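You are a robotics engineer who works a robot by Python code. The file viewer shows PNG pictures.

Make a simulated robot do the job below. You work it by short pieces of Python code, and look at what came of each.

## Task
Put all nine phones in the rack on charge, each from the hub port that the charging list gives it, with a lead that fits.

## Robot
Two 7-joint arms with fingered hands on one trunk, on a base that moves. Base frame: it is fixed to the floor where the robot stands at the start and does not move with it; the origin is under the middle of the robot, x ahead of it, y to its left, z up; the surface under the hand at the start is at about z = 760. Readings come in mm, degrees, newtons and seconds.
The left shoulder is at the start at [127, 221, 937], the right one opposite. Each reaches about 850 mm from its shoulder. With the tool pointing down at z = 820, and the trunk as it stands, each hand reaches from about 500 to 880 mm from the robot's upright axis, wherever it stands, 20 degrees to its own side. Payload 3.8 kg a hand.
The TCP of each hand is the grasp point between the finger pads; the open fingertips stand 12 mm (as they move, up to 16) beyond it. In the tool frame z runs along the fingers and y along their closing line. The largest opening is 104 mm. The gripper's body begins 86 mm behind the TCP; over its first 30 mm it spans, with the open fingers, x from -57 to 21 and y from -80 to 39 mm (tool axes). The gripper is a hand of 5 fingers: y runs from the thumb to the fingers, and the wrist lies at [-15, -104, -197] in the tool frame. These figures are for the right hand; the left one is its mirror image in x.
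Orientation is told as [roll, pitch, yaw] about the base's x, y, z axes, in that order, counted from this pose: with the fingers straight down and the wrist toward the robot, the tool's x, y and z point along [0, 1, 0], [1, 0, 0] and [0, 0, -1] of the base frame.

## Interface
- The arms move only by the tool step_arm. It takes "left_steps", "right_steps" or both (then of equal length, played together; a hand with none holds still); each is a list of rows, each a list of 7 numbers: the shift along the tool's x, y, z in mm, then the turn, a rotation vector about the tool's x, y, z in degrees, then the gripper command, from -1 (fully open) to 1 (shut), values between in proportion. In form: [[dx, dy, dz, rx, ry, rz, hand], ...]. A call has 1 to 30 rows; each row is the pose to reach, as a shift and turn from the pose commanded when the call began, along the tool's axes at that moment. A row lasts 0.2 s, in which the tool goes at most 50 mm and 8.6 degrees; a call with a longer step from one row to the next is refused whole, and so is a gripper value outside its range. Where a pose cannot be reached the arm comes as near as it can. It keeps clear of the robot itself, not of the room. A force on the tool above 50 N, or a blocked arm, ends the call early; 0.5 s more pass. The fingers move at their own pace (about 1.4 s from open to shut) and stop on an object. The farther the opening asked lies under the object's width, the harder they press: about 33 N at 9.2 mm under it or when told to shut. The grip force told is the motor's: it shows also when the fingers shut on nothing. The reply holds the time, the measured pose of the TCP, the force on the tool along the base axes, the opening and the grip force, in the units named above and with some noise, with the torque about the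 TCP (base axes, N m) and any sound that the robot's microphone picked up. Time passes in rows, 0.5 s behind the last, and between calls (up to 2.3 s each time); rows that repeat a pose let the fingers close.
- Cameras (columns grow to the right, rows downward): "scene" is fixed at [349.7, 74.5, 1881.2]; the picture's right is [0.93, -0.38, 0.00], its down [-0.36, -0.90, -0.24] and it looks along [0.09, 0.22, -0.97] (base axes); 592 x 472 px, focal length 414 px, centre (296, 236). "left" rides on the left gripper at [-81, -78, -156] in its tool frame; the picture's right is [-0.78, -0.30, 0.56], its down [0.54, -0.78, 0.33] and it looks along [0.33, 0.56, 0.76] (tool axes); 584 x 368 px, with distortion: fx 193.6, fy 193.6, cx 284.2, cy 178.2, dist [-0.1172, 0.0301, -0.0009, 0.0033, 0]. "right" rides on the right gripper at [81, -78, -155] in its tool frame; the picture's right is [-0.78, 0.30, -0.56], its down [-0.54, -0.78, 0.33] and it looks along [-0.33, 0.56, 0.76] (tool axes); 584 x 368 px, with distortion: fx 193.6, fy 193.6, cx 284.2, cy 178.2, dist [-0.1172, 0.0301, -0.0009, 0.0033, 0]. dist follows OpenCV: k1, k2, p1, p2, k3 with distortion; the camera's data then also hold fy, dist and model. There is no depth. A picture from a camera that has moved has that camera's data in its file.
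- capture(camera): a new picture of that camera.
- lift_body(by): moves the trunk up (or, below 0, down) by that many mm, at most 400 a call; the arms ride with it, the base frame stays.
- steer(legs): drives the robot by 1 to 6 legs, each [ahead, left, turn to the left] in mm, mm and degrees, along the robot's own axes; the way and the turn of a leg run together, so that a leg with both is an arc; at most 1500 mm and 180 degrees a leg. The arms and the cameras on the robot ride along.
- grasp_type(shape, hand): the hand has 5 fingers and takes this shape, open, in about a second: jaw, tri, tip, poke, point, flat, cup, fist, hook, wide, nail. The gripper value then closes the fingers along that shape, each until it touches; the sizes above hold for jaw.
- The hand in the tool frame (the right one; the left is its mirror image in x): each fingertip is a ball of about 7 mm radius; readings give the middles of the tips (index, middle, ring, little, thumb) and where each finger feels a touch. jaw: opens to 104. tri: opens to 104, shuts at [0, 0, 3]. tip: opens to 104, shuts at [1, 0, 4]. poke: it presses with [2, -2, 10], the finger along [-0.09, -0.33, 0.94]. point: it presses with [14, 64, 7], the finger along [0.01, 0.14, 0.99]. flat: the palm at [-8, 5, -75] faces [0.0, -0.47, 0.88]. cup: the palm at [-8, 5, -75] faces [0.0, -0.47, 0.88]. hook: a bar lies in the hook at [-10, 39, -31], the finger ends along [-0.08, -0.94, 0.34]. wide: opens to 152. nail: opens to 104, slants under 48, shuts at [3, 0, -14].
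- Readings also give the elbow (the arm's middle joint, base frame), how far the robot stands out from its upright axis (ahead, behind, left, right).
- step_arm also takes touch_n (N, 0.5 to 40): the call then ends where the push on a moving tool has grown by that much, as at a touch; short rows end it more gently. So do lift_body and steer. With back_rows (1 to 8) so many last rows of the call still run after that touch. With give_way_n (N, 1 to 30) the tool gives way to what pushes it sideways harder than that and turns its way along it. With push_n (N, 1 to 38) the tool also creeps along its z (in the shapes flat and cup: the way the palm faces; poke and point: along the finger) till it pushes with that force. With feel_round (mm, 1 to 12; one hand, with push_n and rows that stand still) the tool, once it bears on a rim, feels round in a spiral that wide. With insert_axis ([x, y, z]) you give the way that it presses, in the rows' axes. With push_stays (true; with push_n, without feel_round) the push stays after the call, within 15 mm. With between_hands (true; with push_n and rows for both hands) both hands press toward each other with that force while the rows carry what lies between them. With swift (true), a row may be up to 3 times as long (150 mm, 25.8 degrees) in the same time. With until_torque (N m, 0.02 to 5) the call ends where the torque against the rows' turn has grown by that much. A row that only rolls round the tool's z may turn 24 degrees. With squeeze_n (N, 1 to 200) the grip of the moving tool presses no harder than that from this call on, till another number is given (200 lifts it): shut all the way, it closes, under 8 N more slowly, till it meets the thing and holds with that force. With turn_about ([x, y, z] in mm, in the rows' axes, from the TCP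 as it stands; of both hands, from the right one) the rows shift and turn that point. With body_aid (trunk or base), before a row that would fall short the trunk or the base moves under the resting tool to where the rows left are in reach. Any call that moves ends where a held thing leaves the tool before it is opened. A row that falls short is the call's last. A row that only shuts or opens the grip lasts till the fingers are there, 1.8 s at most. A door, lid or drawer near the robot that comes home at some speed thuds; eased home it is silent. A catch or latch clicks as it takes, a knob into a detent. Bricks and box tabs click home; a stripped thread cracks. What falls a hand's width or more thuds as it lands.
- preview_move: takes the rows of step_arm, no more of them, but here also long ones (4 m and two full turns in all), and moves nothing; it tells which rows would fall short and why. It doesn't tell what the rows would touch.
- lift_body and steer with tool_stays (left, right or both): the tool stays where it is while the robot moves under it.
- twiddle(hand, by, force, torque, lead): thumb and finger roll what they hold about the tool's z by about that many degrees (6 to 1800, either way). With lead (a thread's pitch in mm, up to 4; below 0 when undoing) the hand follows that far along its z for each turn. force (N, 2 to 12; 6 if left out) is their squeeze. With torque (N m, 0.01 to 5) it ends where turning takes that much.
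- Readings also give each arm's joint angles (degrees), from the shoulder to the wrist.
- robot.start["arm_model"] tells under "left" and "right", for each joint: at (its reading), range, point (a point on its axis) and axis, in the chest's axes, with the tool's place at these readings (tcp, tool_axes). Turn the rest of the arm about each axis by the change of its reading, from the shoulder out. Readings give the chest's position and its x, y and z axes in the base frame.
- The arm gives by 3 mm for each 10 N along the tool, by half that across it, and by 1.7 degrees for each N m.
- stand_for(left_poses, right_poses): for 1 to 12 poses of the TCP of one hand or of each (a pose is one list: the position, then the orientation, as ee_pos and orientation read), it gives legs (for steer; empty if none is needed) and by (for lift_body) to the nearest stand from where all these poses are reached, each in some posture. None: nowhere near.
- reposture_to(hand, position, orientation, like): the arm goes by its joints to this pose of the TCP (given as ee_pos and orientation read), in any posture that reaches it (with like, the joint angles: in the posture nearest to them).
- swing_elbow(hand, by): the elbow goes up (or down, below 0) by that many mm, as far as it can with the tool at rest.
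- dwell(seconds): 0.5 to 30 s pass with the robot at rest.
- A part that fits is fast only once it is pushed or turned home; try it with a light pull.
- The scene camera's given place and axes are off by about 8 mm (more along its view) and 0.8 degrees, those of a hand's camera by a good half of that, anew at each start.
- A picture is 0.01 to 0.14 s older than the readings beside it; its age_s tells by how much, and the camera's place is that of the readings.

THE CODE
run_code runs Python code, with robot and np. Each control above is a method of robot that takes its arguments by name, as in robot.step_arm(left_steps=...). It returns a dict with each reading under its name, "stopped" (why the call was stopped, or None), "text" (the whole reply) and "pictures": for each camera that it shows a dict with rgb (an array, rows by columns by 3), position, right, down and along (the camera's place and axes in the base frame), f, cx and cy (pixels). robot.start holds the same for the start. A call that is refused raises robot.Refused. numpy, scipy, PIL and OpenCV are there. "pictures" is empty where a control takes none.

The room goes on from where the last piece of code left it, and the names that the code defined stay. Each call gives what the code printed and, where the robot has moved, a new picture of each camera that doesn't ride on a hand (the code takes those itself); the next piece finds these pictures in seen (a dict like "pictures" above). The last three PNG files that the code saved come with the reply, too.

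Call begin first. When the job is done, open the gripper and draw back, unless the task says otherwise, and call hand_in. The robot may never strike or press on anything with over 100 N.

Request:
begin()

```text
The code runs in /workdir/runs/start0.
t: 0.0
left_ee_pos: [409.4, 449.0, 1017.0]
left_orientation: [0.1, -0.1, 0.0]
left_ft_force: [0.0, -0.6, -0.6]
left_wrist_torque: [-0.01, 0.0, -0.01]
left_finger_gap: 103.7
left_gripper_force: 0.1
left_shape: jaw
left_fingertips: [[-6.5, 57.9, 2.7], [10.7, 59.8, 3.9], [27.4, 59.4, -0.2], [43.3, 56.9, -19.7], [0.2, -59.1, 2.0]]
left_joint angles: [42.8, 82.4, 42.9, 109.1, 90.9, -115.0, 15.3]
left_elbow: [152.9, 514.4, 926.5]
right_ee_pos: [596.9, 8.3, 1047.1]
right_orientation: [0.0, 0.1, 0.0]
right_ft_force: [-0.9, 0.2, -0.2]
right_wrist_torque: [-0.01, 0.03, 0.01]
right_finger_gap: 103.7
right_gripper_force: 0.2
right_shape: jaw
right_fingertips: [[7.1, 58.6, 3.3], [-10.7, 58.8, 4.2], [-27.8, 58.9, 0.3], [-42.9, 56.9, -19.0], [0.1, -58.4, 2.5]]
right_joint angles: [128.6, 7.5, -51.8, 76.5, 56.5, -115.2, 53.4]
right_elbow: [405.6, -236.9, 1027.2]
trunk travel left (down, up): [-50.0, 406.0]
robot x, y, heading: [-2.4, 1.5, -0.2]
stands out: [672.0, 355.0, 575.0, 348.0]
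chest position: [90.8, -0.6, 953.3]
chest axes: [[0.9097, -0.0001, -0.4153], [0.0, 1.0, -0.0001], [0.4153, 0.0001, 0.9097]]
at 0 s; pictures: scene
```

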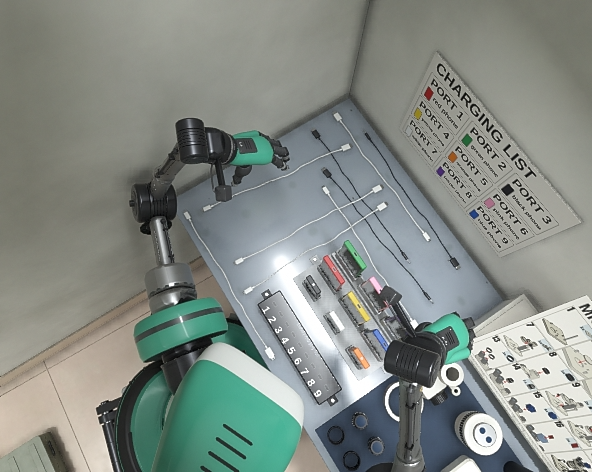

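```python
from PIL import Image
import cv2, json, os
print(robot.start.keys())
print(robot.start['arm_model'])
p=robot.start['pictures']['scene']
print({k:v for k,v in p.items() if k!='rgb'})
def save(rgb,name,s=2,box=None):
    im=Image.fromarray(np.asarray(rgb).astype(np.uint8))
    if box: im=im.crop(box)
    im=im.resize((int(im.width*s),int(im.height*s)),Image.LANCZOS)
    im.save(name)
save(p['rgb'],'scene.png',3,(150,30,592,472))
l=robot.capture('left'); r=robot.capture('right')
print(l.keys())
print(l['text'])
for n,c in (('left',l),('right',r)):
    q=c['pictures'][n]
    print({k:v for k,v in q.items() if k!='rgb'})
    save(q['rgb'],n+'.png',2)
```

```text
dict_keys(['stopped', 'text', 't', 'left_ee_pos', 'left_orientation', 'left_ft_force', 'left_wrist_torque', 'left_finger_gap', 'left_gripper_force', 'left_shape', 'left_fingertips', 'left_joint angles', 'left_elbow', 'right_ee_pos', 'right_orientation', 'right_ft_force', 'right_wrist_torque', 'right_finger_gap', 'right_gripper_force', 'right_shape', 'right_fingertips', 'right_joint angles', 'right_elbow', 'trunk travel left (down, up)', 'robot x, y, heading', 'stands out', 'chest position', 'chest axes', 'pictures', 'arm_model'])
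{'left': {'at': [42.84, 82.41, 42.9, 109.07, 90.92, -115.04, 15.29], 'range': [[-66.0, 170.0], [-23.0, 147.0], [-147.0, 147.0], [2.0, 144.0], [-164.0, 164.0], [-115.0, 115.0], [-172.0, 172.0]], 'point': [[39.6, 152.0, 0.2], [39.6, 221.0, 0.2], [47.4, 307.8, -8.3], [68.1, 513.1, 1.3], [76.0, 516.6, 110.0], [85.9, 463.3, 326.3], [134.3, 463.3, 300.1]], 'axis': [[0.0001, -1.0, -0.0001], [0.733, 0.0, 0.6802], [-0.0898, -0.9912, 0.0967], [0.9929, -0.0967, -0.0693], [-0.0444, 0.239, -0.97], [-0.1264, -0.9645, -0.2318], [-0.879, 0.0006, 0.4767]], 'slides': [False, False, False, False, False, False, False], 'tcp': [262.8, 448.2, 190.2], 'tool_axes': [[0.0007, 1.0, 0.0001], [0.9098, -0.0006, 0.4151], [0.4151, -0.0002, -0.9098]]}, 'right': {'at': [128.57, 7.47, -51.79, 76.49, 56.52, -115.17, 53.43], 'range': [[-66.0, 170.0], [-23.0, 147.0], [-147.0, 147.0], [2.0, 144.0], [-164.0, 164.0], [-115.0, 115.0], [-172.0, 172.0]], 'point': [[39.6, -152.2, 0.1], [39.6, -221.2, 0.1], [107.5, -232.6, 54.3], [256.9, -236.2, 196.9], [269.0, -169.0, 281.9], [243.1, -6.8, 432.8], [291.4, -6.8, 406.5]], 'axis': [[0.0001, -1.0, -0.0001], [0.6237, 0.0001, -0.7817], [0.775, -0.13, 0.6184], [-0.5529, -0.6133, 0.564], [-0.1164, 0.7271, 0.6766], [0.3832, -0.5956, 0.706], [0.8788, -0.0002, -0.4771]], 'slides': [False, False, False, False, False, False, False], 'tcp': [419.9, 8.2, 296.6], 'tool_axes': [[0.0, 1.0, -0.0003], [0.9099, 0.0001, 0.4147], [0.4147, -0.0003, -0.9099]]}}
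{'position': array([ 349.7,   74.5, 1881.2]), 'right': array([ 0.9267, -0.3758,  0.    ]), 'down': array([-0.3649, -0.9   , -0.2384]), 'along': array([ 0.0896,  0.2209, -0.9712]), 'f': 414.4, 'cx': 296.0, 'cy': 236.0, 'age_s': 0.038}
Traceback (most recent call last):
  File "code1", line 14, in <module>
    l=robot.capture('left'); r=robot.capture('right')
TypeError: Robot.__getattr__.<locals>.call() takes 0 positional arguments but 1 was given
at 0 s; pictures: scene.png
```

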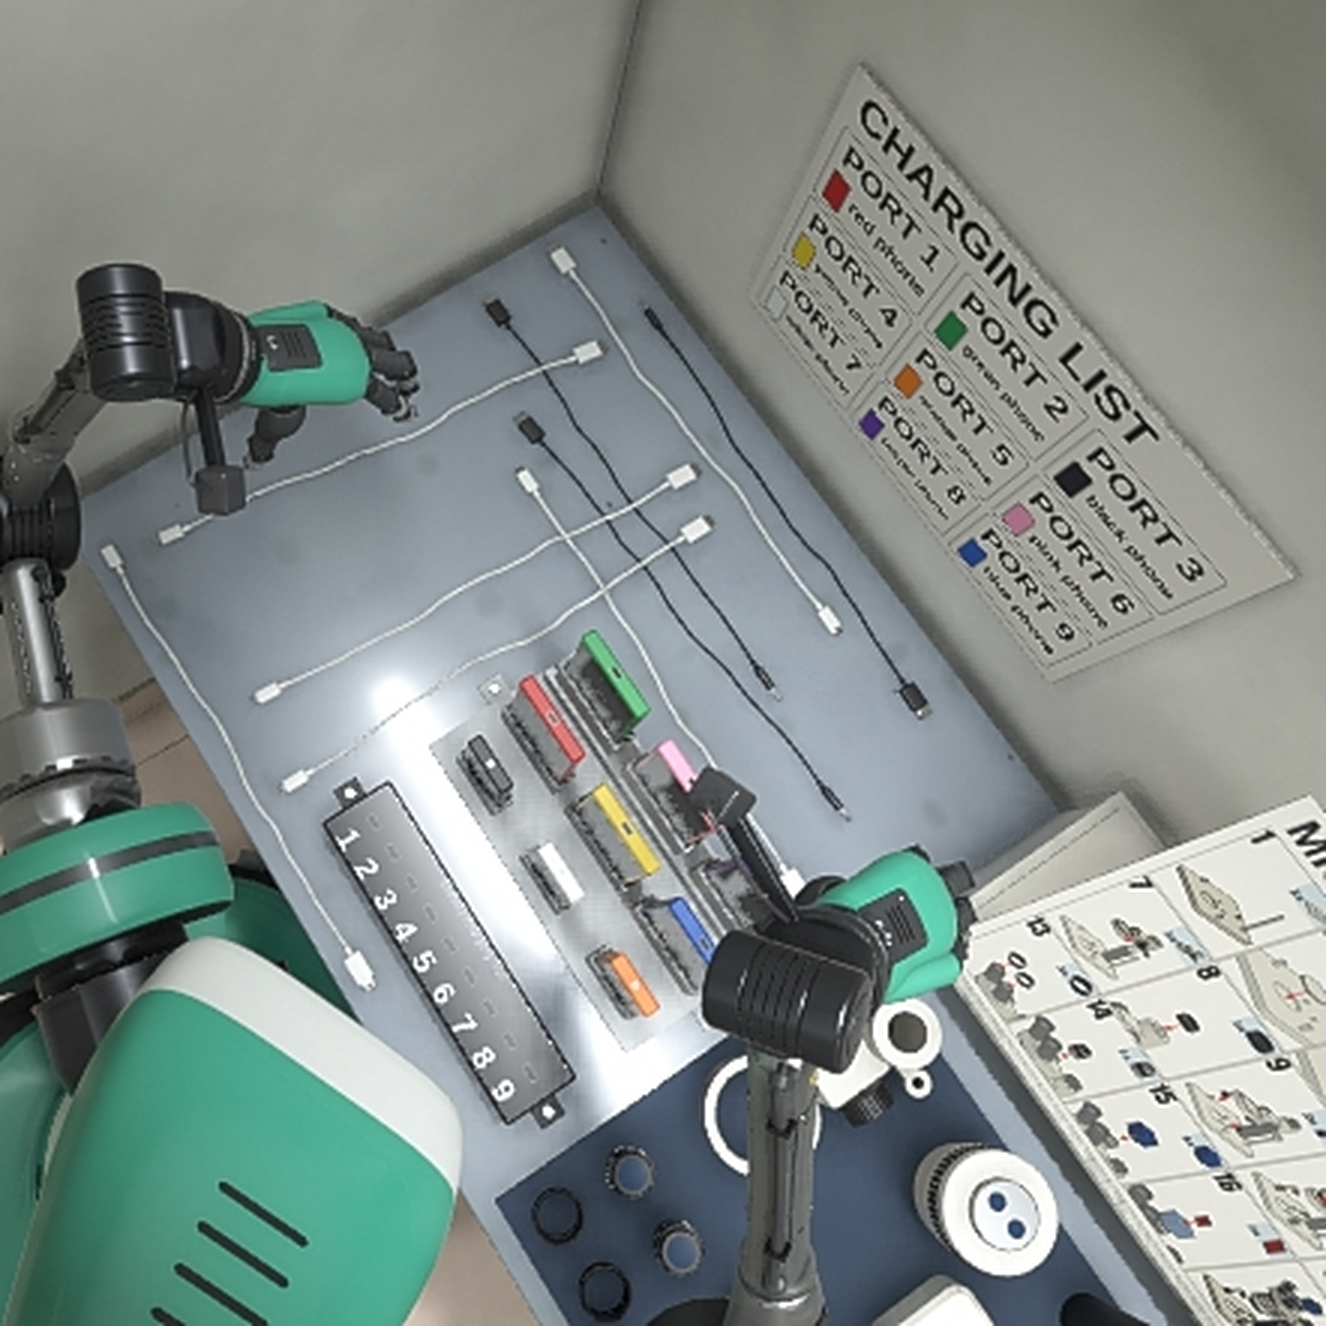

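```python
l=robot.capture(camera='left'); r=robot.capture(camera='right')
print(l.keys())
print(l['text'])
for n,c in (('left',l),('right',r)):
    q=c['pictures'][n]
    print({k:v for k,v in q.items() if k!='rgb'})
    save(q['rgb'],n+'.png',2)
import time
```

```text
dict_keys(['stopped', 'text', 'taken', 'pictures'])
taken
{'position': array([ 332.2,  368. , 1171.9]), 'right': array([-0.296 , -0.7773, -0.5551]), 'down': array([-0.7775,  0.5336, -0.3326]), 'along': array([ 0.5548,  0.3332, -0.7623]), 'f': 193.6, 'cx': 284.2, 'cy': 178.2, 'fy': 193.6, 'dist': array([-0.1172,  0.0301, -0.0009,  0.0033,  0.    ]), 'model': 'radial', 'age_s': 0.035}
{'position': array([ 518.5,   90.1, 1202.5]), 'right': array([ 0.2965, -0.7751,  0.558 ]), 'down': array([-0.7768, -0.5355, -0.3312]), 'along': array([ 0.5555, -0.3353, -0.7609]), 'f': 193.6, 'cx': 284.2, 'cy': 178.2, 'fy': 193.6, 'dist': array([-0.1172,  0.0301, -0.0009,  0.0033,  0.    ]), 'model': 'radial', 'age_s': 0.038}
at 0 s; pictures: left.png, right.png
```

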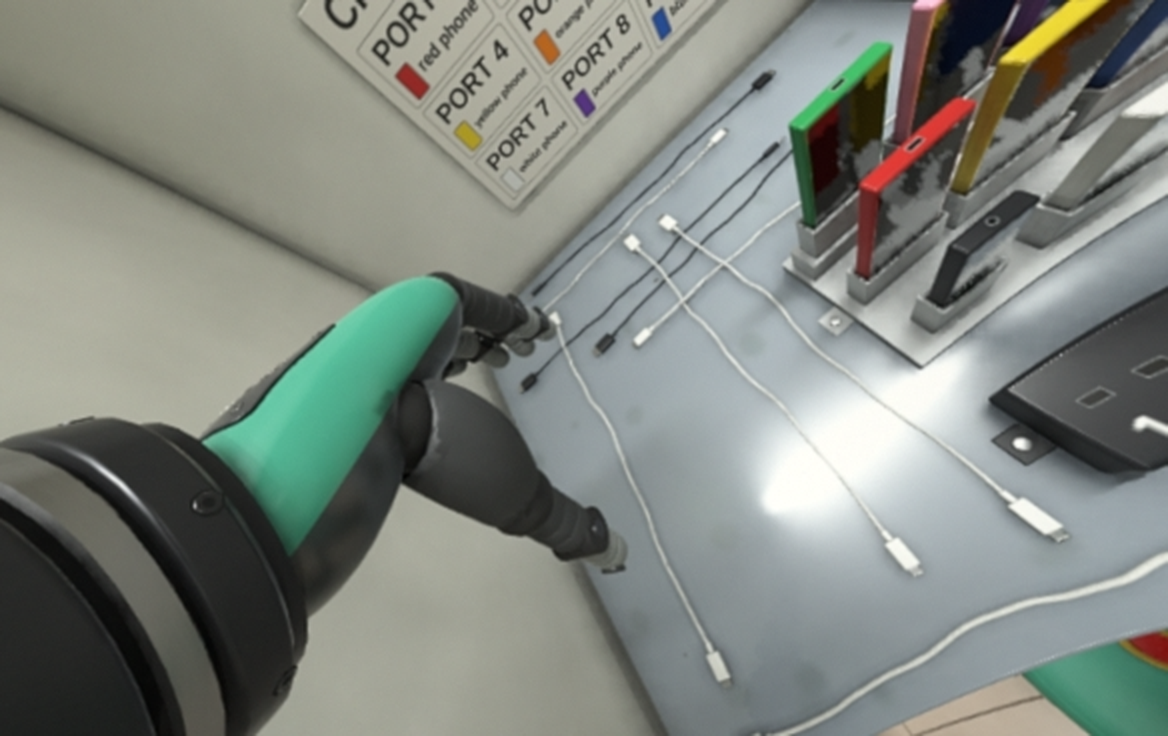

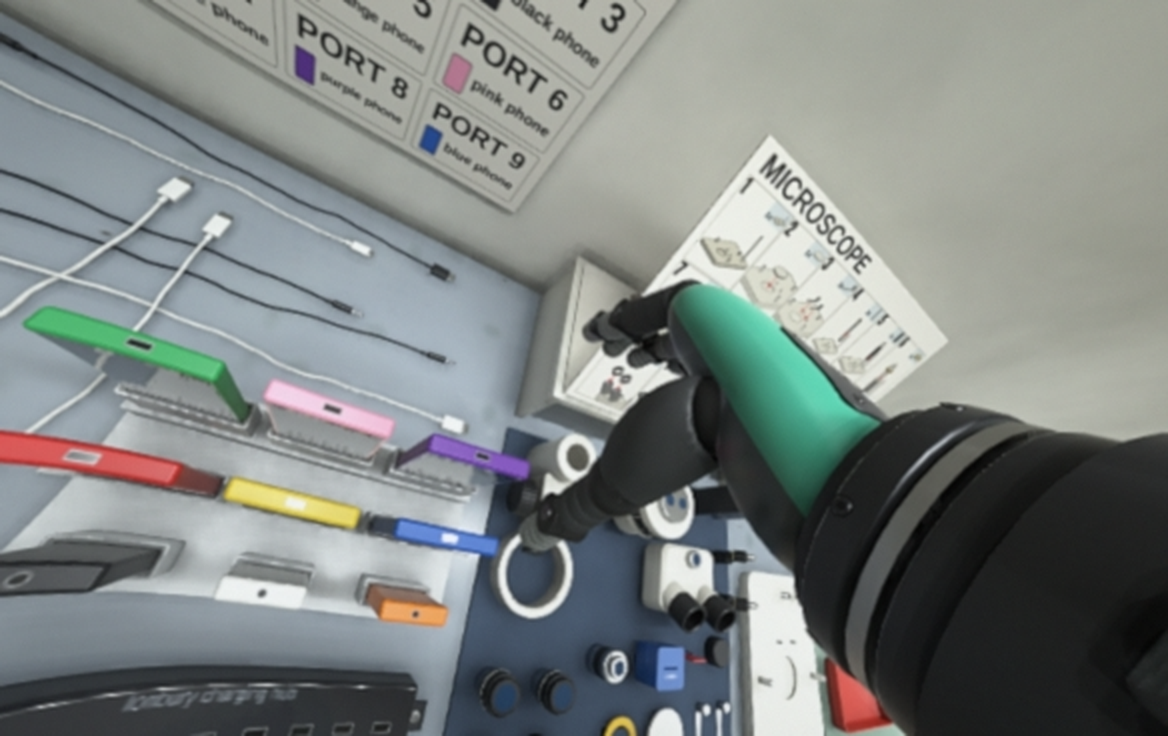

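```python
from scipy.spatial.transform import Rotation as Rot
from PIL import ImageDraw
def proj(c,P):
    P=np.atleast_2d(np.asarray(P,float))-c['position']
    x=P@c['right'];y=P@c['down'];z=P@c['along']
    x=x/z;y=y/z
    if 'dist' in c:
        k1,k2,p1,p2,k3=c['dist'];r2=x*x+y*y
        d=1+k1*r2+k2*r2*r2
        x,y=x*d+2*p1*x*y+p2*(r2+2*x*x),y*d+p1*(r2+2*y*y)+2*p2*x*y
    return np.stack([c['cx']+c['f']*x,c['cy']+c['f']*y],-1)
def ray(c,uv):
    uv=np.asarray(uv,float)
    xd=(uv[...,0]-c['cx'])/c['f'];yd=(uv[...,1]-c['cy'])/c['f']
    x,y=xd,yd
    if 'dist' in c:
        k1,k2,p1,p2,k3=c['dist']
        for i in range(40):
            r2=x*x+y*y;d=1+k1*r2+k2*r2*r2
            x=(xd-(2*p1*x*y+p2*(r2+2*x*x)))/d;y=(yd-(p1*(r2+2*y*y)+2*p2*x*y))/d
    v=np.multiply.outer(x,c['right'])+np.multiply.outer(y,c['down'])+c['along']
    return v/np.linalg.norm(v,axis=-1,keepdims=True)
def onz(c,uv,z):
    v=ray(c,uv);t=(z-c['position'][2])/v[...,2]
    return c['position']+v*np.asarray(t)[...,None]
def ortho(c,x0,x1,y0,y1,z,s=2.0,grid=50,name=None):
    # up = +x, left = +y
    xs=np.arange(x1,x0,-1/s);ys=np.arange(y1,y0,-1/s)
    X,Y=np.meshgrid(xs,ys,indexing='ij')
    P=np.stack([X,Y,np.full_like(X,z)],-1).reshape(-1,3)
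    uv=proj(c,P).astype(np.float32)
    bad=((P-c['position'])@c['along'])<=0
    uv[bad]=-10
    uv=uv.reshape(X.shape+(2,))
    im=cv2.remap(np.asarray(c['rgb']).astype(np.uint8),uv[...,0],uv[...,1],cv2.INTER_CUBIC)
    im=Image.fromarray(im);d=ImageDraw.Draw(im)
    if grid:
        for x in np.arange(np.ceil(x0/grid)*grid,x1,grid):
            d.line([(0,(x1-x)*s),(12,(x1-x)*s)],fill=(255,255,0));d.text((14,(x1-x)*s-5),'%d'%x,fill=(255,255,0))
            for y in np.arange(np.ceil(y0/grid)*grid,y1,grid):
                u,v=(y1-y)*s,(x1-x)*s
                d.line([(u-2,v),(u+2,v)],fill=(255,255,0));d.line([(u,v-2),(u,v+2)],fill=(255,255,0))
        for y in np.arange(np.ceil(y0/grid)*grid,y1,grid):
            d.text(((y1-y)*s-8,2),'%d'%y,fill=(255,255,0))
    if name: im.save(name)
    return im
sc0=robot.start['pictures']['scene'];L0=l['pictures']['left'];R0=r['pictures']['right']
ortho(sc0,200,850,-150,700,760,1.6,name='o1.png')
ortho(L0,200,850,-150,700,760,1.6,name='o2.png')
ortho(R0,200,850,-150,700,760,1.6,name='o3.png')
```

```text
at 0 s; pictures: o1.png, o2.png, o3.png
```

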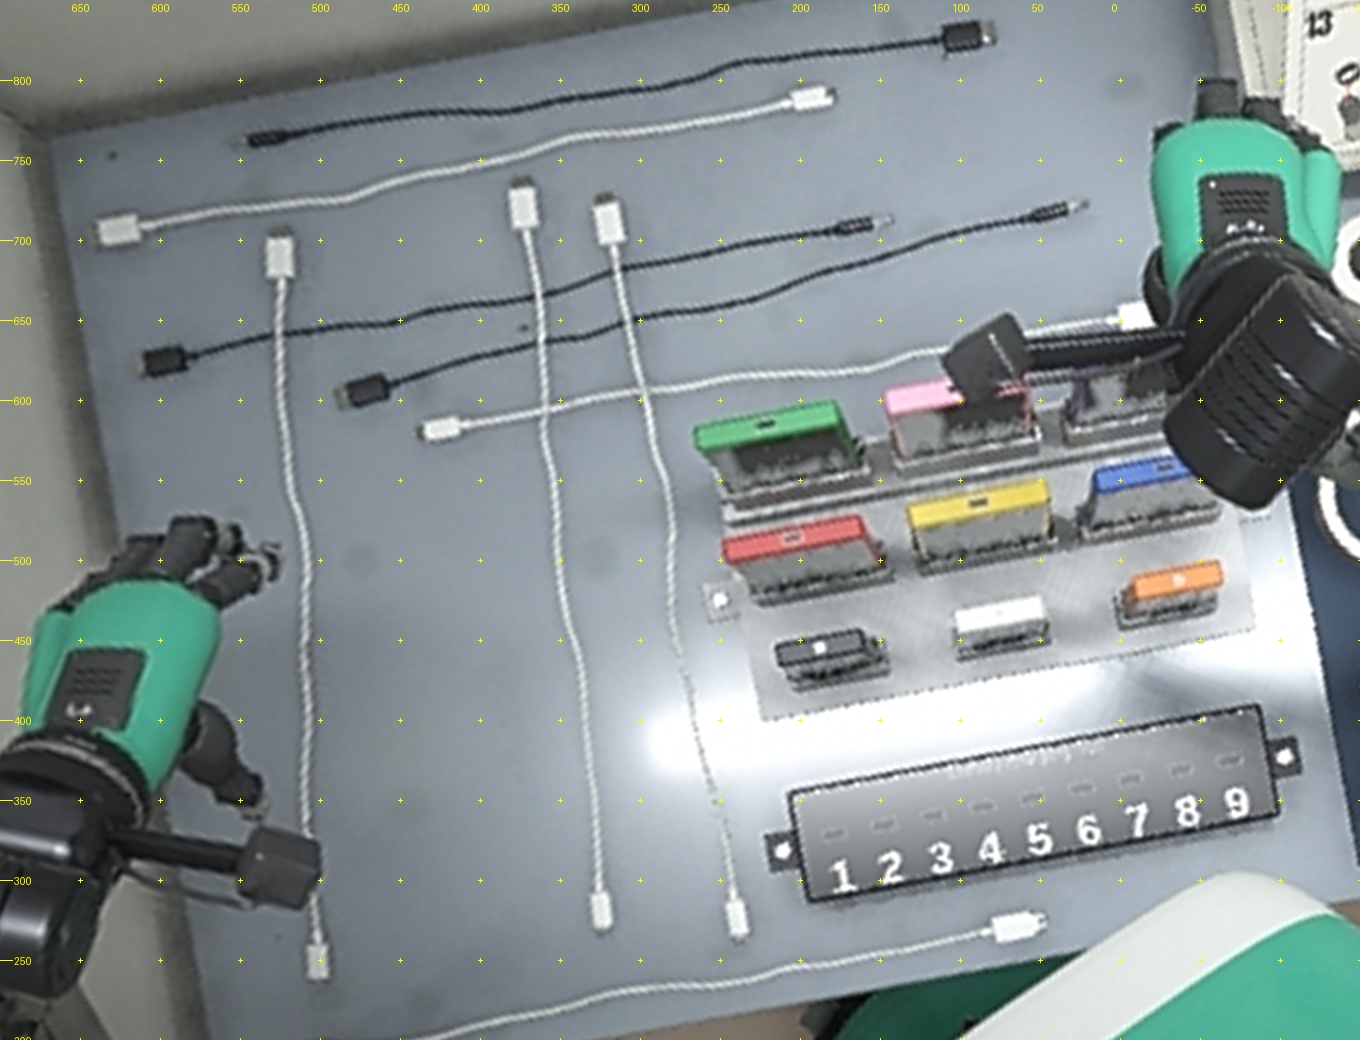

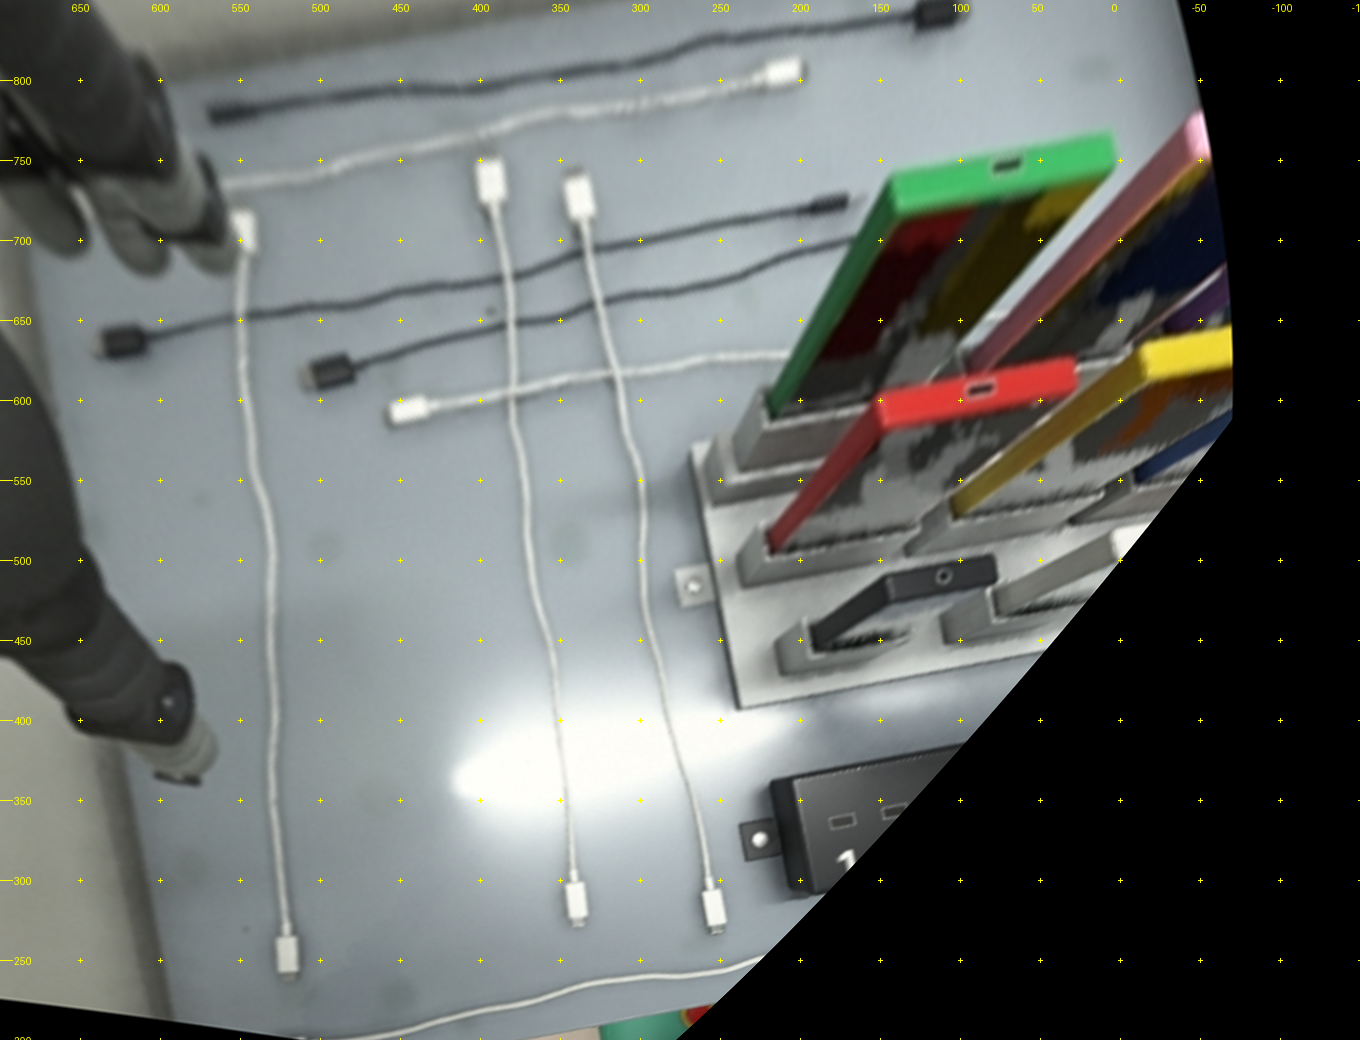

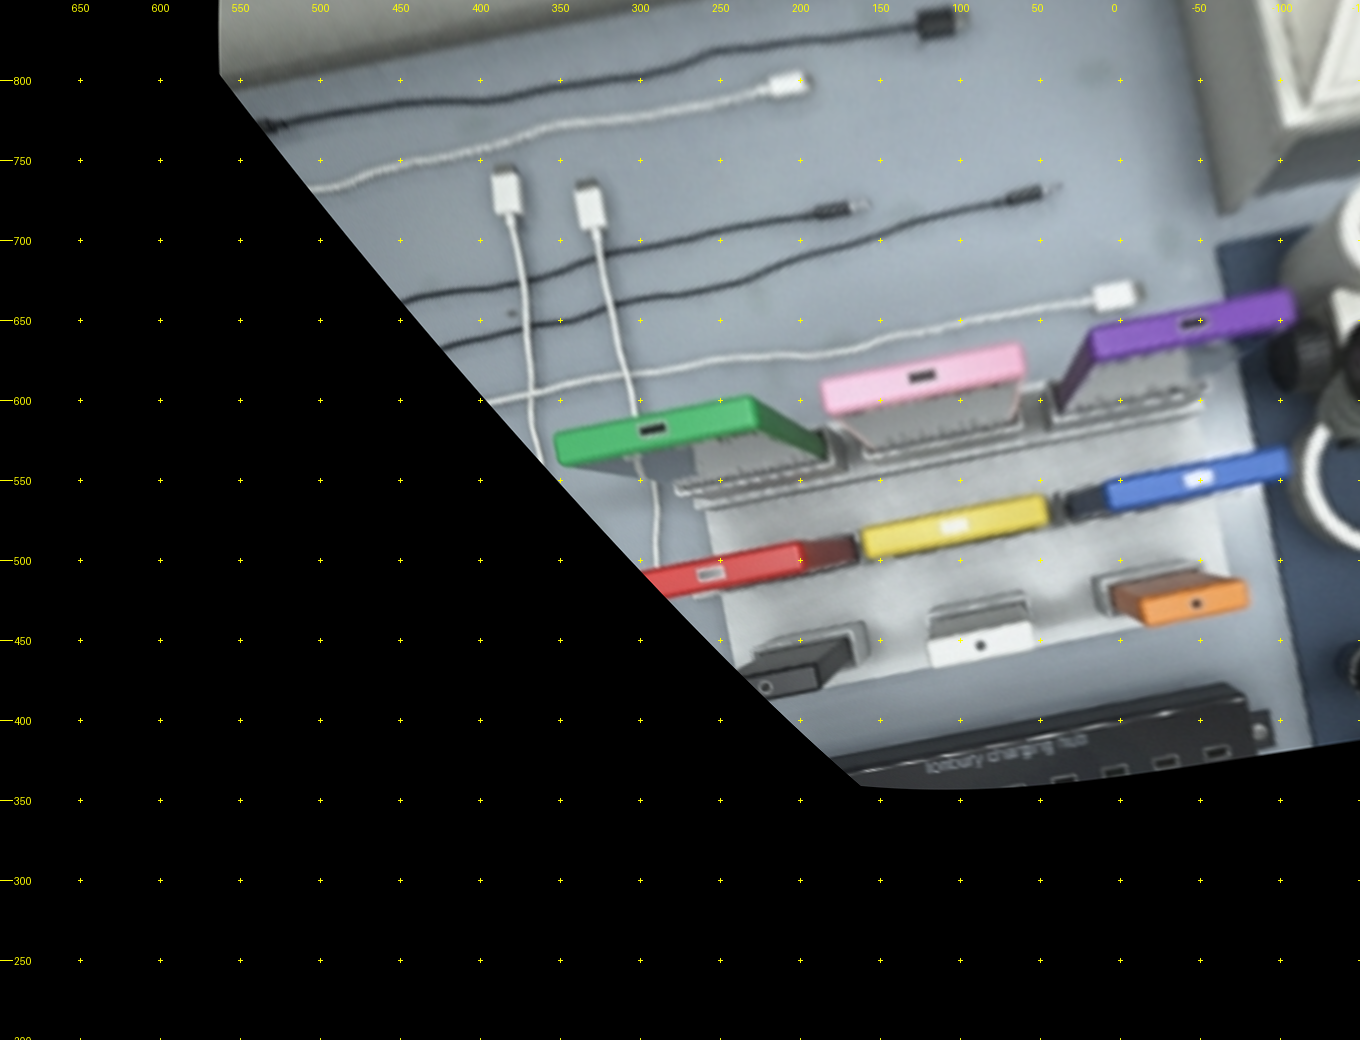

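```python
R_0=np.array([[0,1,0],[1,0,0],[0,0,-1]],float).T
def ori2R(o): return Rot.from_euler('xyz',o,degrees=True).as_matrix()@R_0
def R2ori(R): return Rot.from_matrix(R@R_0.T).as_euler('xyz',degrees=True)
def rv(v): return Rot.from_rotvec(np.radians(np.asarray(v,float))).as_matrix()
def tov(R): return np.degrees(Rot.from_matrix(R).as_rotvec())
def unit(v): v=np.asarray(v,float); return v/np.linalg.norm(v)
AM=robot.start['arm_model']
def _rod(a,t):
    K=np.array([[0,-a[2],a[1]],[a[2],0,-a[0]],[-a[1],a[0],0]])
    return np.eye(3)+np.sin(t)*K+(1-np.cos(t))*K@K
AMn={h:dict(at=np.array(AM[h]['at']),rng=np.array(AM[h]['range']),pt=np.array(AM[h]['point']),ax=np.array([unit(a) for a in AM[h]['axis']]),tcp=np.array(AM[h]['tcp']),R=Rot.from_matrix(np.array(AM[h]['tool_axes']).T).as_matrix()) for h in ('left','right')}
def fk(h,q,chest):
    m=AMn[h];cp,cR=chest
    R=cR.copy();t=cp.copy();pts=[];axs=[]
    for i in range(7):
        pts.append(R@m['pt'][i]+t);axs.append(R@m['ax'][i])
        Ri=_rod(m['ax'][i],np.radians(q[i]-m['at'][i]))
        t=t+R@(m['pt'][i]-Ri@m['pt'][i]);R=R@Ri
    return R@m['tcp']+t,R@m['R'],np.array(pts),np.array(axs)
def chest_of(s): return np.array(s['chest position'],float),Rot.from_matrix(np.array(s['chest axes']).T).as_matrix()
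S=robot.start
for h in ('left','right'):
    p_,R_,pts,axs=fk(h,S[h+'_joint angles'],chest_of(S))
    print(p_.round(1),R2ori(R_).round(1));print(pts.round(0))
    print('in tool',((pts-p_)@R_).round(0)[4:],(axs@R_).round(3)[6])
TH=10.5
RT=rv([0,0,TH])
def T2B(p): return np.asarray(p,float)@RT.T
def B2T(p): return np.asarray(p,float)@RT
for uv in [(0,375),(60,340),(120,305),(200,258)]:
    print('floor',uv,B2T(onz(sc0,uv,0)).round(0))
for uv in [(178,197),(349,98),(300,420),(503,300)]:
    print('table',uv,B2T(onz(sc0,uv,760)).round(0))
for uv in [(0,450),(52,430),(65,470),(98,405),(0,472),(130,472)]:
    print('floor2',uv,B2T(onz(sc0,uv,0)).round(0))
save(sc0['rgb'],'scene.png',3,(0,150,330,472))
```

```text
[ 409.1  447.5 1017. ] [-0.  0. -0.]
[[ 127.  151.  937.]
 [ 127.  220.  937.]
 [ 130.  307.  926.]
 [ 153.  512.  926.]
 [ 206.  516. 1022.]
 [ 305.  463. 1214.]
 [ 338.  463. 1170.]]
in tool [[  68. -203.   -5.]
 [  15. -104. -197.]
 [  15.  -71. -153.]] [ 0.    -0.602 -0.799]
[ 596.     7.2 1048.9] [-0.1  0.  -0. ]
[[ 127. -153.  937.]
 [ 127. -222.  937.]
 [ 211. -233.  958.]
 [ 406. -237. 1026.]
 [ 453. -170. 1098.]
 [ 492.   -8. 1246.]
 [ 525.   -8. 1202.]]
in tool [[-177. -143.  -49.]
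 [ -15. -104. -197.]
 [ -15.  -71. -153.]] [-0.     0.602  0.799]
floor (0, 375) [-804.  566.    0.]
floor (60, 340) [-523.  561.    0.]
floor (120, 305) [-232.  555.    0.]
floor (200, 258) [177. 549.   0.]
table (178, 197) [284. 519. 760.]
table (349, 98) [873. 518. 760.]
table (300, 420) [ 258. -165.  760.]
table (503, 300) [ 879. -207.  760.]
floor2 (0, 450) [-921.  289.    0.]
floor2 (52, 430) [-707.  244.    0.]
floor2 (65, 470) [-726.   76.    0.]
floor2 (98, 405) [-501.  228.    0.]
floor2 (0, 472) [-953.  212.   -0.]
floor2 (130, 472) [-504.  -75.    0.]
at 0 s; pictures: scene.png
```

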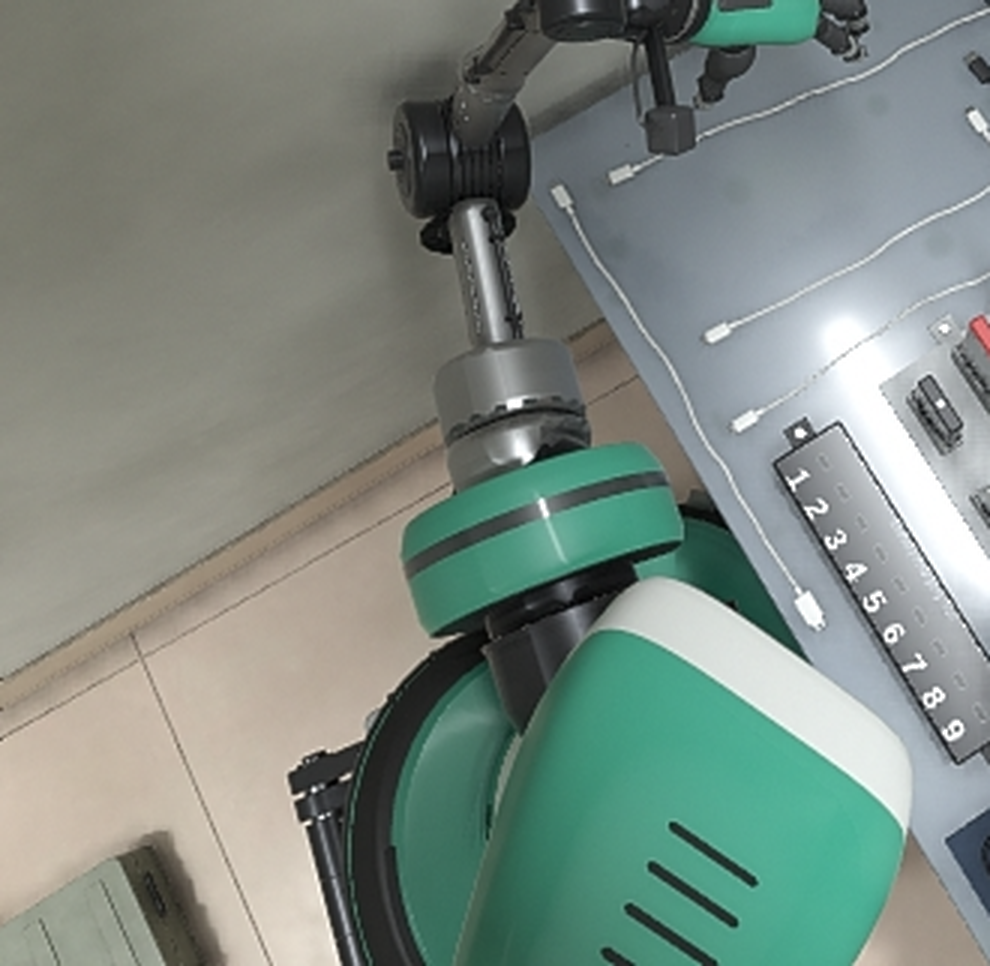

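```python
ST={'s':robot.start}
GR={'left':-1.0,'right':-1.0}
def upd(s):
    if 'left_ee_pos' in s or 'right_ee_pos' in s:
        d=dict(ST['s']); d.update(s); ST['s']=d
    return s
def pose(h):
    s=ST['s'];return np.array(s[h+'_ee_pos'],float),ori2R(s[h+'_orientation'])
def qof(h): return np.array(ST['s'][h+'_joint angles'],float)
def chest(): return chest_of(ST['s'])
rs=[]
for i in range(6):
    t0=time.time();s=upd(robot.dwell(seconds=0.5));rs.append(s)
    print(s['t'],s['right_ee_pos'],s['right_orientation'],s['right_joint angles'],s['robot x, y, heading'],s['chest position'],round(time.time()-t0,2))
print(s['text'])
```

```text
0.5 [596.8, 8.3, 1047.0] [0.0, 0.1, 0.0] [128.6, 7.5, -51.8, 76.5, 56.5, -115.2, 53.4] [-2.4, 1.5, -0.2] [90.8, -0.6, 953.3] 0.77
1.0 [596.9, 8.3, 1047.1] [0.0, 0.1, 0.0] [128.6, 7.5, -51.8, 76.5, 56.5, -115.2, 53.4] [-2.4, 1.5, -0.2] [90.8, -0.6, 953.3] 0.88
1.5 [596.8, 8.3, 1047.0] [0.0, 0.1, 0.0] [128.6, 7.5, -51.8, 76.5, 56.5, -115.2, 53.4] [-2.4, 1.5, -0.2] [90.8, -0.6, 953.3] 0.76
2.0 [596.9, 8.3, 1047.1] [0.0, 0.1, 0.0] [128.6, 7.5, -51.8, 76.5, 56.5, -115.2, 53.4] [-2.4, 1.5, -0.2] [90.8, -0.6, 953.3] 0.73
2.5 [596.8, 8.3, 1047.1] [0.0, 0.1, 0.0] [128.6, 7.5, -51.8, 76.5, 56.5, -115.2, 53.4] [-2.4, 1.5, -0.2] [90.8, -0.6, 953.3] 0.74
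3.1 [596.9, 8.3, 1047.1] [0.0, 0.1, 0.0] [128.6, 7.5, -51.8, 76.5, 56.5, -115.2, 53.4] [-2.4, 1.5, -0.2] [90.8, -0.6, 953.3] 0.75
t: 3.1
left_ee_pos: [409.3, 448.9, 1017.0]
left_orientation: [0.1, -0.1, 0.0]
left_ft_force: [-0.5, 0.6, -0.6]
left_mean force: [-0.2, 0.17, 0.14]
left_wrist_torque: [0.01, 0.02, 0.02]
left_finger_gap: 103.7
left_gripper_force: 0.0
left_shape: jaw
left_fingertips: [[-6.5, 57.9, 2.7], [10.7, 59.8, 3.9], [27.4, 59.4, -0.2], [43.3, 56.9, -19.7], [0.2, -59.1, 2.0]]
left_joint angles: [42.8, 82.4, 42.9, 109.1, 90.9, -115.0, 15.3]
left_elbow: [152.9, 514.4, 926.5]
right_ee_pos: [596.9, 8.3, 1047.1]
right_orientation: [0.0, 0.1, 0.0]
right_ft_force: [0.0, 0.1, -0.5]
right_mean force: [0.29, -0.34, 0.26]
right_wrist_torque: [-0.01, 0.03, 0.0]
right_finger_gap: 103.7
right_gripper_force: 0.1
right_shape: jaw
right_fingertips: [[7.1, 58.6, 3.3], [-10.7, 58.8, 4.2], [-27.8, 58.9, 0.3], [-42.9, 56.9, -19.0], [0.1, -58.4, 2.5]]
right_joint angles: [128.6, 7.5, -51.8, 76.5, 56.5, -115.2, 53.4]
right_elbow: [405.6, -236.9, 1027.2]
trunk travel left (down, up): [-50.0, 406.0]
robot x, y, heading: [-2.4, 1.5, -0.2]
stands out: [672.0, 355.0, 575.0, 348.0]
chest position: [90.8, -0.6, 953.3]
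chest axes: [[0.9097, -0.0001, -0.4153], [0.0, 1.0, -0.0001], [0.4153, 0.0001, 0.9097]]
at 3 s; pictures: scene
```

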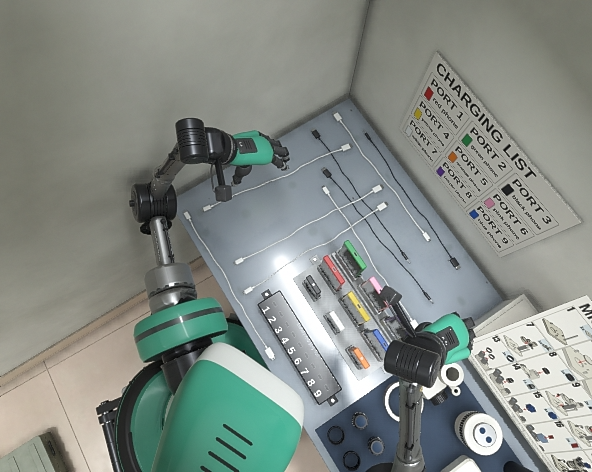

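```python
def ik(h,P,R,q0,ch=None,iters=60,margin=2,qref=None):
    ch=ch or chest();m=AMn[h];q=np.array(q0,float).copy()
    lo=m['rng'][:,0]+margin;hi=m['rng'][:,1]-margin
    q=np.clip(q,lo,hi)
    for it in range(iters):
        p,Rc,pts,axs=fk(h,q,ch)
        e=np.r_[P-p,200*Rot.from_matrix(R@Rc.T).as_rotvec()]
        if np.linalg.norm(e)<0.05: break
        J=np.vstack([np.cross(axs,p-pts).T,200*axs.T])
        n=np.linalg.norm(e)
        if n>80: e=e*80/n
        free=np.ones(7,bool)
        for k in range(3):
            Jf=J*free
            dq=np.degrees(Jf.T@np.linalg.solve(Jf@Jf.T+25*np.eye(6),e))
            bad=((q+dq<lo)&(q<=lo+1e-6))|((q+dq>hi)&(q>=hi-1e-6))
            if not (bad&free).any(): break
            free&=~bad
        q=np.clip(q+dq,lo,hi)
    p,Rc,pts,axs=fk(h,q,ch)
    return q,np.linalg.norm(np.r_[P-p,200*Rot.from_matrix(R@Rc.T).as_rotvec()])
def iks(h,P,R,ch=None,n=30,seed=0):
    rng=np.random.default_rng(seed);m=AMn[h];out=[];ch=ch or chest()
    for i in range(n):
        q0=m['rng'][:,0]+(m['rng'][:,1]-m['rng'][:,0])*rng.uniform(.1,.9,7)
        q,e=ik(h,P,R,q0,ch)
        if e<0.5:
            mg=np.minimum(q-m['rng'][:,0],m['rng'][:,1]-q).min()
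            out.append((mg,q,fk(h,q,ch)[2]))
    out.sort(key=lambda a:-a[0]);return out
CMD={h:pose(h) for h in ('left','right')}
def rows_to(h,way,g=None,v=25,w=6,p0=None,R0=None):
    # way: list of (P,R) in base frame ; rows relative to the commanded pose
    if p0 is None: p0,R0=CMD[h]
    g=GR[h] if g is None else g
    out=[];pa,Ra=p0,R0
    for P,R in way:
        P=np.asarray(P,float);d=tov(Ra.T@R)
        n=max(1,int(np.ceil(max(np.linalg.norm(P-pa)/v,np.linalg.norm(d)/w))))
        for i in range(1,n+1):
            out.append((pa+(P-pa)*i/n,Ra@rv(d*i/n),g))
        pa,Ra=P,R
    return out
def rel(h,abs_rows):
    p0,R0=CMD[h]
    return [[float(a) for a in np.r_[R0.T@(P-p0),tov(R0.T@R),g]] for P,R,g in abs_rows]
def brief(h,s=None):
    s=s or ST['s'];p,R=np.array(s[h+'_ee_pos']),ori2R(s[h+'_orientation'])
    f=s.get(h+'_mean force') if (h+'_mean force') in s['text'] else s[h+'_ft_force']
    print(h,'T',B2T(p).round(1),'ori',s[h+'_orientation'],'F',B2T(f).round(1),'gap',s[h+'_finger_gap'],'gf',s[h+'_gripper_force'],'q',np.round(s[h+'_joint angles']).astype(int),'elb',B2T(s[h+'_elbow']).round(0),'stop',s['stopped'])
def extra(s):
    known=('t:','left_','right_','trunk travel','robot x','stands out','chest ')
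    ls=[x for x in s['text'].split('\n') if x and (not x.startswith(known) or 'touch' in x)]
    if ls: print('  >>',' | '.join(ls))
def run_rows(h,ar,**kw):
    s=None
    while ar:
        part,ar=ar[:30],ar[30:]
        s=upd(robot.step_arm(**{h+'_steps':rel(h,part)},**kw))
        GR[h]=part[-1][2];extra(s)
        p,R=pose(h)
        e=np.linalg.norm(p-part[-1][0]);ea=np.linalg.norm(tov(R.T@part[-1][1]))
        if s['stopped'] or e>4 or ea>2.5 or 'push_n' in kw:
            CMD[h]=(p,R)
            if 'push_n' not in kw: print('  !! short/stop',s['stopped'],round(e,1),round(ea,1))
            return s
        CMD[h]=(part[-1][0],part[-1][1])
    return s
def sync():
    for h in ('left','right'): CMD[h]=pose(h)
def go(h,P,R=None,g=None,v=25,w=6,hold=1,quiet=False,**kw):
    R=CMD[h][1] if R is None else R
    ar=rows_to(h,[(P,R)],g,v,w);ar+= [ar[-1]]*hold
    s=run_rows(h,ar,**kw)
    if not quiet: brief(h)
    return s
SHOTS=[]
def cap(h,name=None,s=2,box=None):
    c=robot.capture(camera=h)['pictures'][h];c=dict(c);c['hand']=h
    if h!='scene': c['tcp'],c['R']=pose(h)
    c['id']=len(SHOTS);SHOTS.append(c)
    if name: save(c['rgb'],name,s,box)
    return c
P=np.array([330,-480,1150.]);R=ori2R([0,25,-60])
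ar=rows_to('right',[(np.array([560,-150,1120.]),ori2R([0,0,-10])),(P,R)])
pv=robot.preview_move(right_steps=rel('right',ar[:30]));print(len(ar),pv['text'])
q=qof('right')
for a in ar[::3]:
    q,e=ik('right',a[0],a[1],q);print(q.round(0),round(e,1))
```

```text
25 right hand would fall short: row 13, 14, 15, 16, 17, 18, 19, 20, 21, 22, 23, 24, 25 (row 13: joint 1, 6 at its end (1 is at the shoulder); short by 10.0 mm and 1.0 degrees; another posture of the arm reaches the last pose; with body_aid the robot looks for a place from which the rows are in reach)
right fingertips at the last pose, as now bent (base frame): [[360.0, -521.0, 1124.0], [345.0, -530.0, 1123.0], [331.0, -540.0, 1126.0], [322.0, -553.0, 1144.0], [302.0, -433.0, 1174.0]]
[ 133.   13.  -58.   78.   65. -113.   56.] 0.0
[ 140.   23.  -63.   81.   74. -113.   57.] 0.0
[ 148.   31.  -69.   82.   81. -113.   56.] 0.0
[ 159.   40.  -81.   85.   92. -113.   58.] 0.0
[ 168.   51.  -89.   90.   99. -113.   62.] 16.3
[ 168.   63.  -86.   96.   99. -113.   64.] 54.9
[ 168.   75.  -83.  100.   98. -113.   65.] 93.4
[ 168.   85.  -79.  101.   96. -113.   63.] 130.7
[ 168.   94.  -74.  101.   90. -113.   60.] 165.4
at 3 s; pictures: scene
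```

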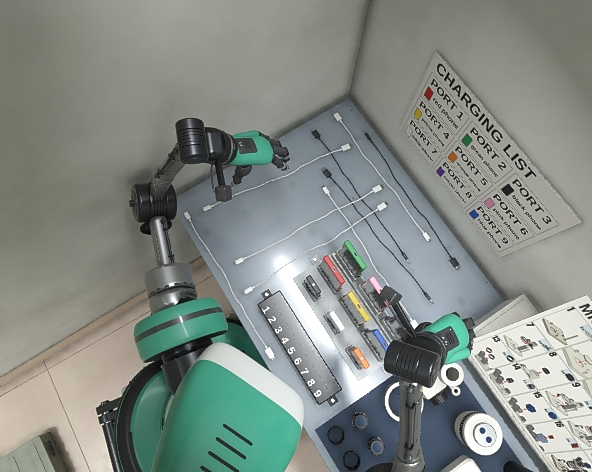

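```python
BOXES={'table':([265,-1500,700],[890,540,760]),'rack':([430,-165,760],[610,165,950]),'hub':([315,-180,760],[400,165,795]),
 'micro':([280,-700,760],[760,-165,900]),'poster':([700,-700,760],[890,-190,1150])}
def spheres(h,q,ch=None):
    ch=ch or chest();p,R,pts,axs=fk(h,q,ch);m=1 if h=='right' else -1
    S=[]
    for t in (0.3,0.6): S.append((pts[1]+(pts[3]-pts[1])*t,55,'upper'))
    S.append((pts[3],68,'elbow'))
    for t in (0.25,0.5,0.75): S.append((pts[3]+(pts[5]-pts[3])*t,42,'fore'))
    S.append((pts[5],60,'wrist'))
    for c,rad,n in [((-15,-60,-140),45,'h0'),((-15,-20,-85),48,'h1'),((-15,25,-50),42,'h2'),((81,-78,-155),28,'cam')]:
        S.append((p+R@(np.array(c)*[m,1,1]),rad,n))
    S.append((p,3,'tcp'))
    return S
def clear(h,q,ch=None,skip=('tcp',),boxes=None):
    best=(1e9,'')
    for c,rad,n in spheres(h,q,ch):
        if n in skip: continue
        c=B2T(c)
        ds=[(535-c[1]-rad,'lwall'),(880-c[0]-rad,'fwall')]
        for k,(a,b) in (boxes or BOXES).items():
            ds.append((np.linalg.norm(np.maximum(0,np.maximum(np.array(a)-c,c-np.array(b))))-rad,k))
        d=min(ds)
        if d[0]<best[0]: best=(round(float(d[0]),0),n+'-'+d[1])
    return best
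def jpath(h,qa,qb,n=25,ch=None,**kw):
    return min(clear(h,qa+(qb-qa)*t,ch,**kw) for t in np.linspace(0,1,n))
print(clear('left',qof('left')),clear('right',qof('right')))
P=np.array([470,340,1080.]);R=ori2R([0,-35,-10])
ar=rows_to('left',[(P,R)]);q=qof('left')
for a in ar:
    q,e=ik('left',a[0],a[1],q);print(q.round(0),round(e,1),clear('left',q),B2T(fk('left',q,chest())[2][3]).round(0))
print(robot.preview_move(left_steps=rel('left',ar))['text'])
```

```text
(-9.0, 'elbow-lwall') (41.0, 'upper-micro')
[  44.   82.   43.  112.   91. -111.   16.] 0.0 (-8.0, 'elbow-lwall') [245. 475. 922.]
[  44.   81.   44.  114.   91. -107.   18.] 0.0 (-8.0, 'elbow-lwall') [247. 475. 918.]
[  45.   80.   44.  117.   91. -103.   19.] 0.0 (-7.0, 'elbow-lwall') [249. 474. 914.]
[ 46.  79.  44. 119.  90. -99.  20.] 0.0 (-6.0, 'elbow-lwall') [251. 473. 910.]
[ 46.  78.  43. 122.  89. -94.  21.] 0.0 (-5.0, 'elbow-lwall') [253. 472. 905.]
[ 46.  76.  43. 124.  88. -90.  22.] 0.0 (-3.0, 'elbow-lwall') [255. 470. 900.]
[ 47.  75.  42. 127.  86. -85.  23.] 0.0 (-2.0, 'elbow-lwall') [258. 469. 894.]
every row is in reach
left fingertips at the last pose, as now bent (base frame): [[517.0, 325.0, 1111.0], [521.0, 342.0, 1110.0], [523.0, 359.0, 1114.0], [512.0, 376.0, 1128.0], [423.0, 348.0, 1044.0]]
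at 3 s; pictures: scene
```

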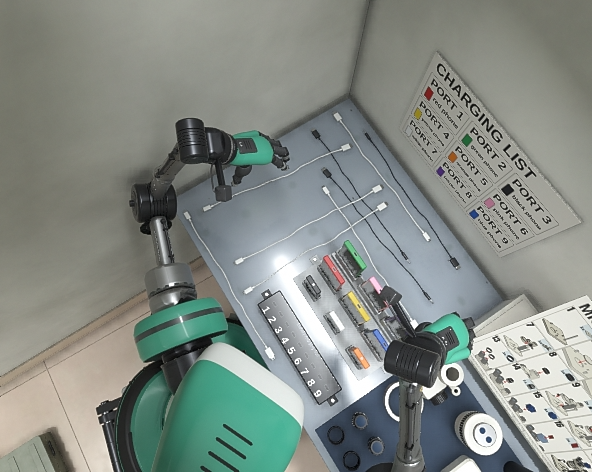

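```python
s=upd(robot.steer(legs=[[0,-40,0]]));sync();extra(s);print(s['stopped'],s['robot x, y, heading'])
if not s['stopped']:
    go('left',np.array([480,300,1080.]),ori2R([0,-30,-10]))
    s=upd(robot.lift_body(by=150));sync();extra(s);brief('left');brief('right');print(s['chest position'],s['chest axes'],s['stands out'],s['trunk travel left (down, up)'])
```

```text
None [-1.3, -43.0, 0.1]
  >> left joints allow a turn about the tool's z of: [170.0, -160.0]
left T [ 526.5  207.4 1079.1] ori [0.1, -30.0, -10.3] F [-0.6 -0.2  1. ] gap 103.7 gf 0.0 q [ 46  84  38 122  91 -82  23] elb [236. 440. 932.] stop None
left T [ 527.   205.7 1228.3] ori [-0.1, -30.2, -10.2] F [ 0.1  0.2 -0.6] gap 103.7 gf 0.0 q [ 39  85  17 119  85 -69  22] elb [ 174.  448. 1121.] stop None
right T [ 581.8 -139.7 1195.4] ori [-0.1, 0.1, 0.0] F [0.2 1.  0.3] gap 103.7 gf 0.1 q [ 104   -2  -40   65   35 -111   40] elb [ 299. -292. 1163.] stop None
[20.9, -39.6, 1127.1] [[0.9852, 0.0004, -0.1713], [-0.0004, 1.0, -0.0001], [0.1713, 0.0002, 0.9852]] [674.0, 355.0, 580.0, 363.0] [-200.0, 256.0]
at 9 s; pictures: scene
```

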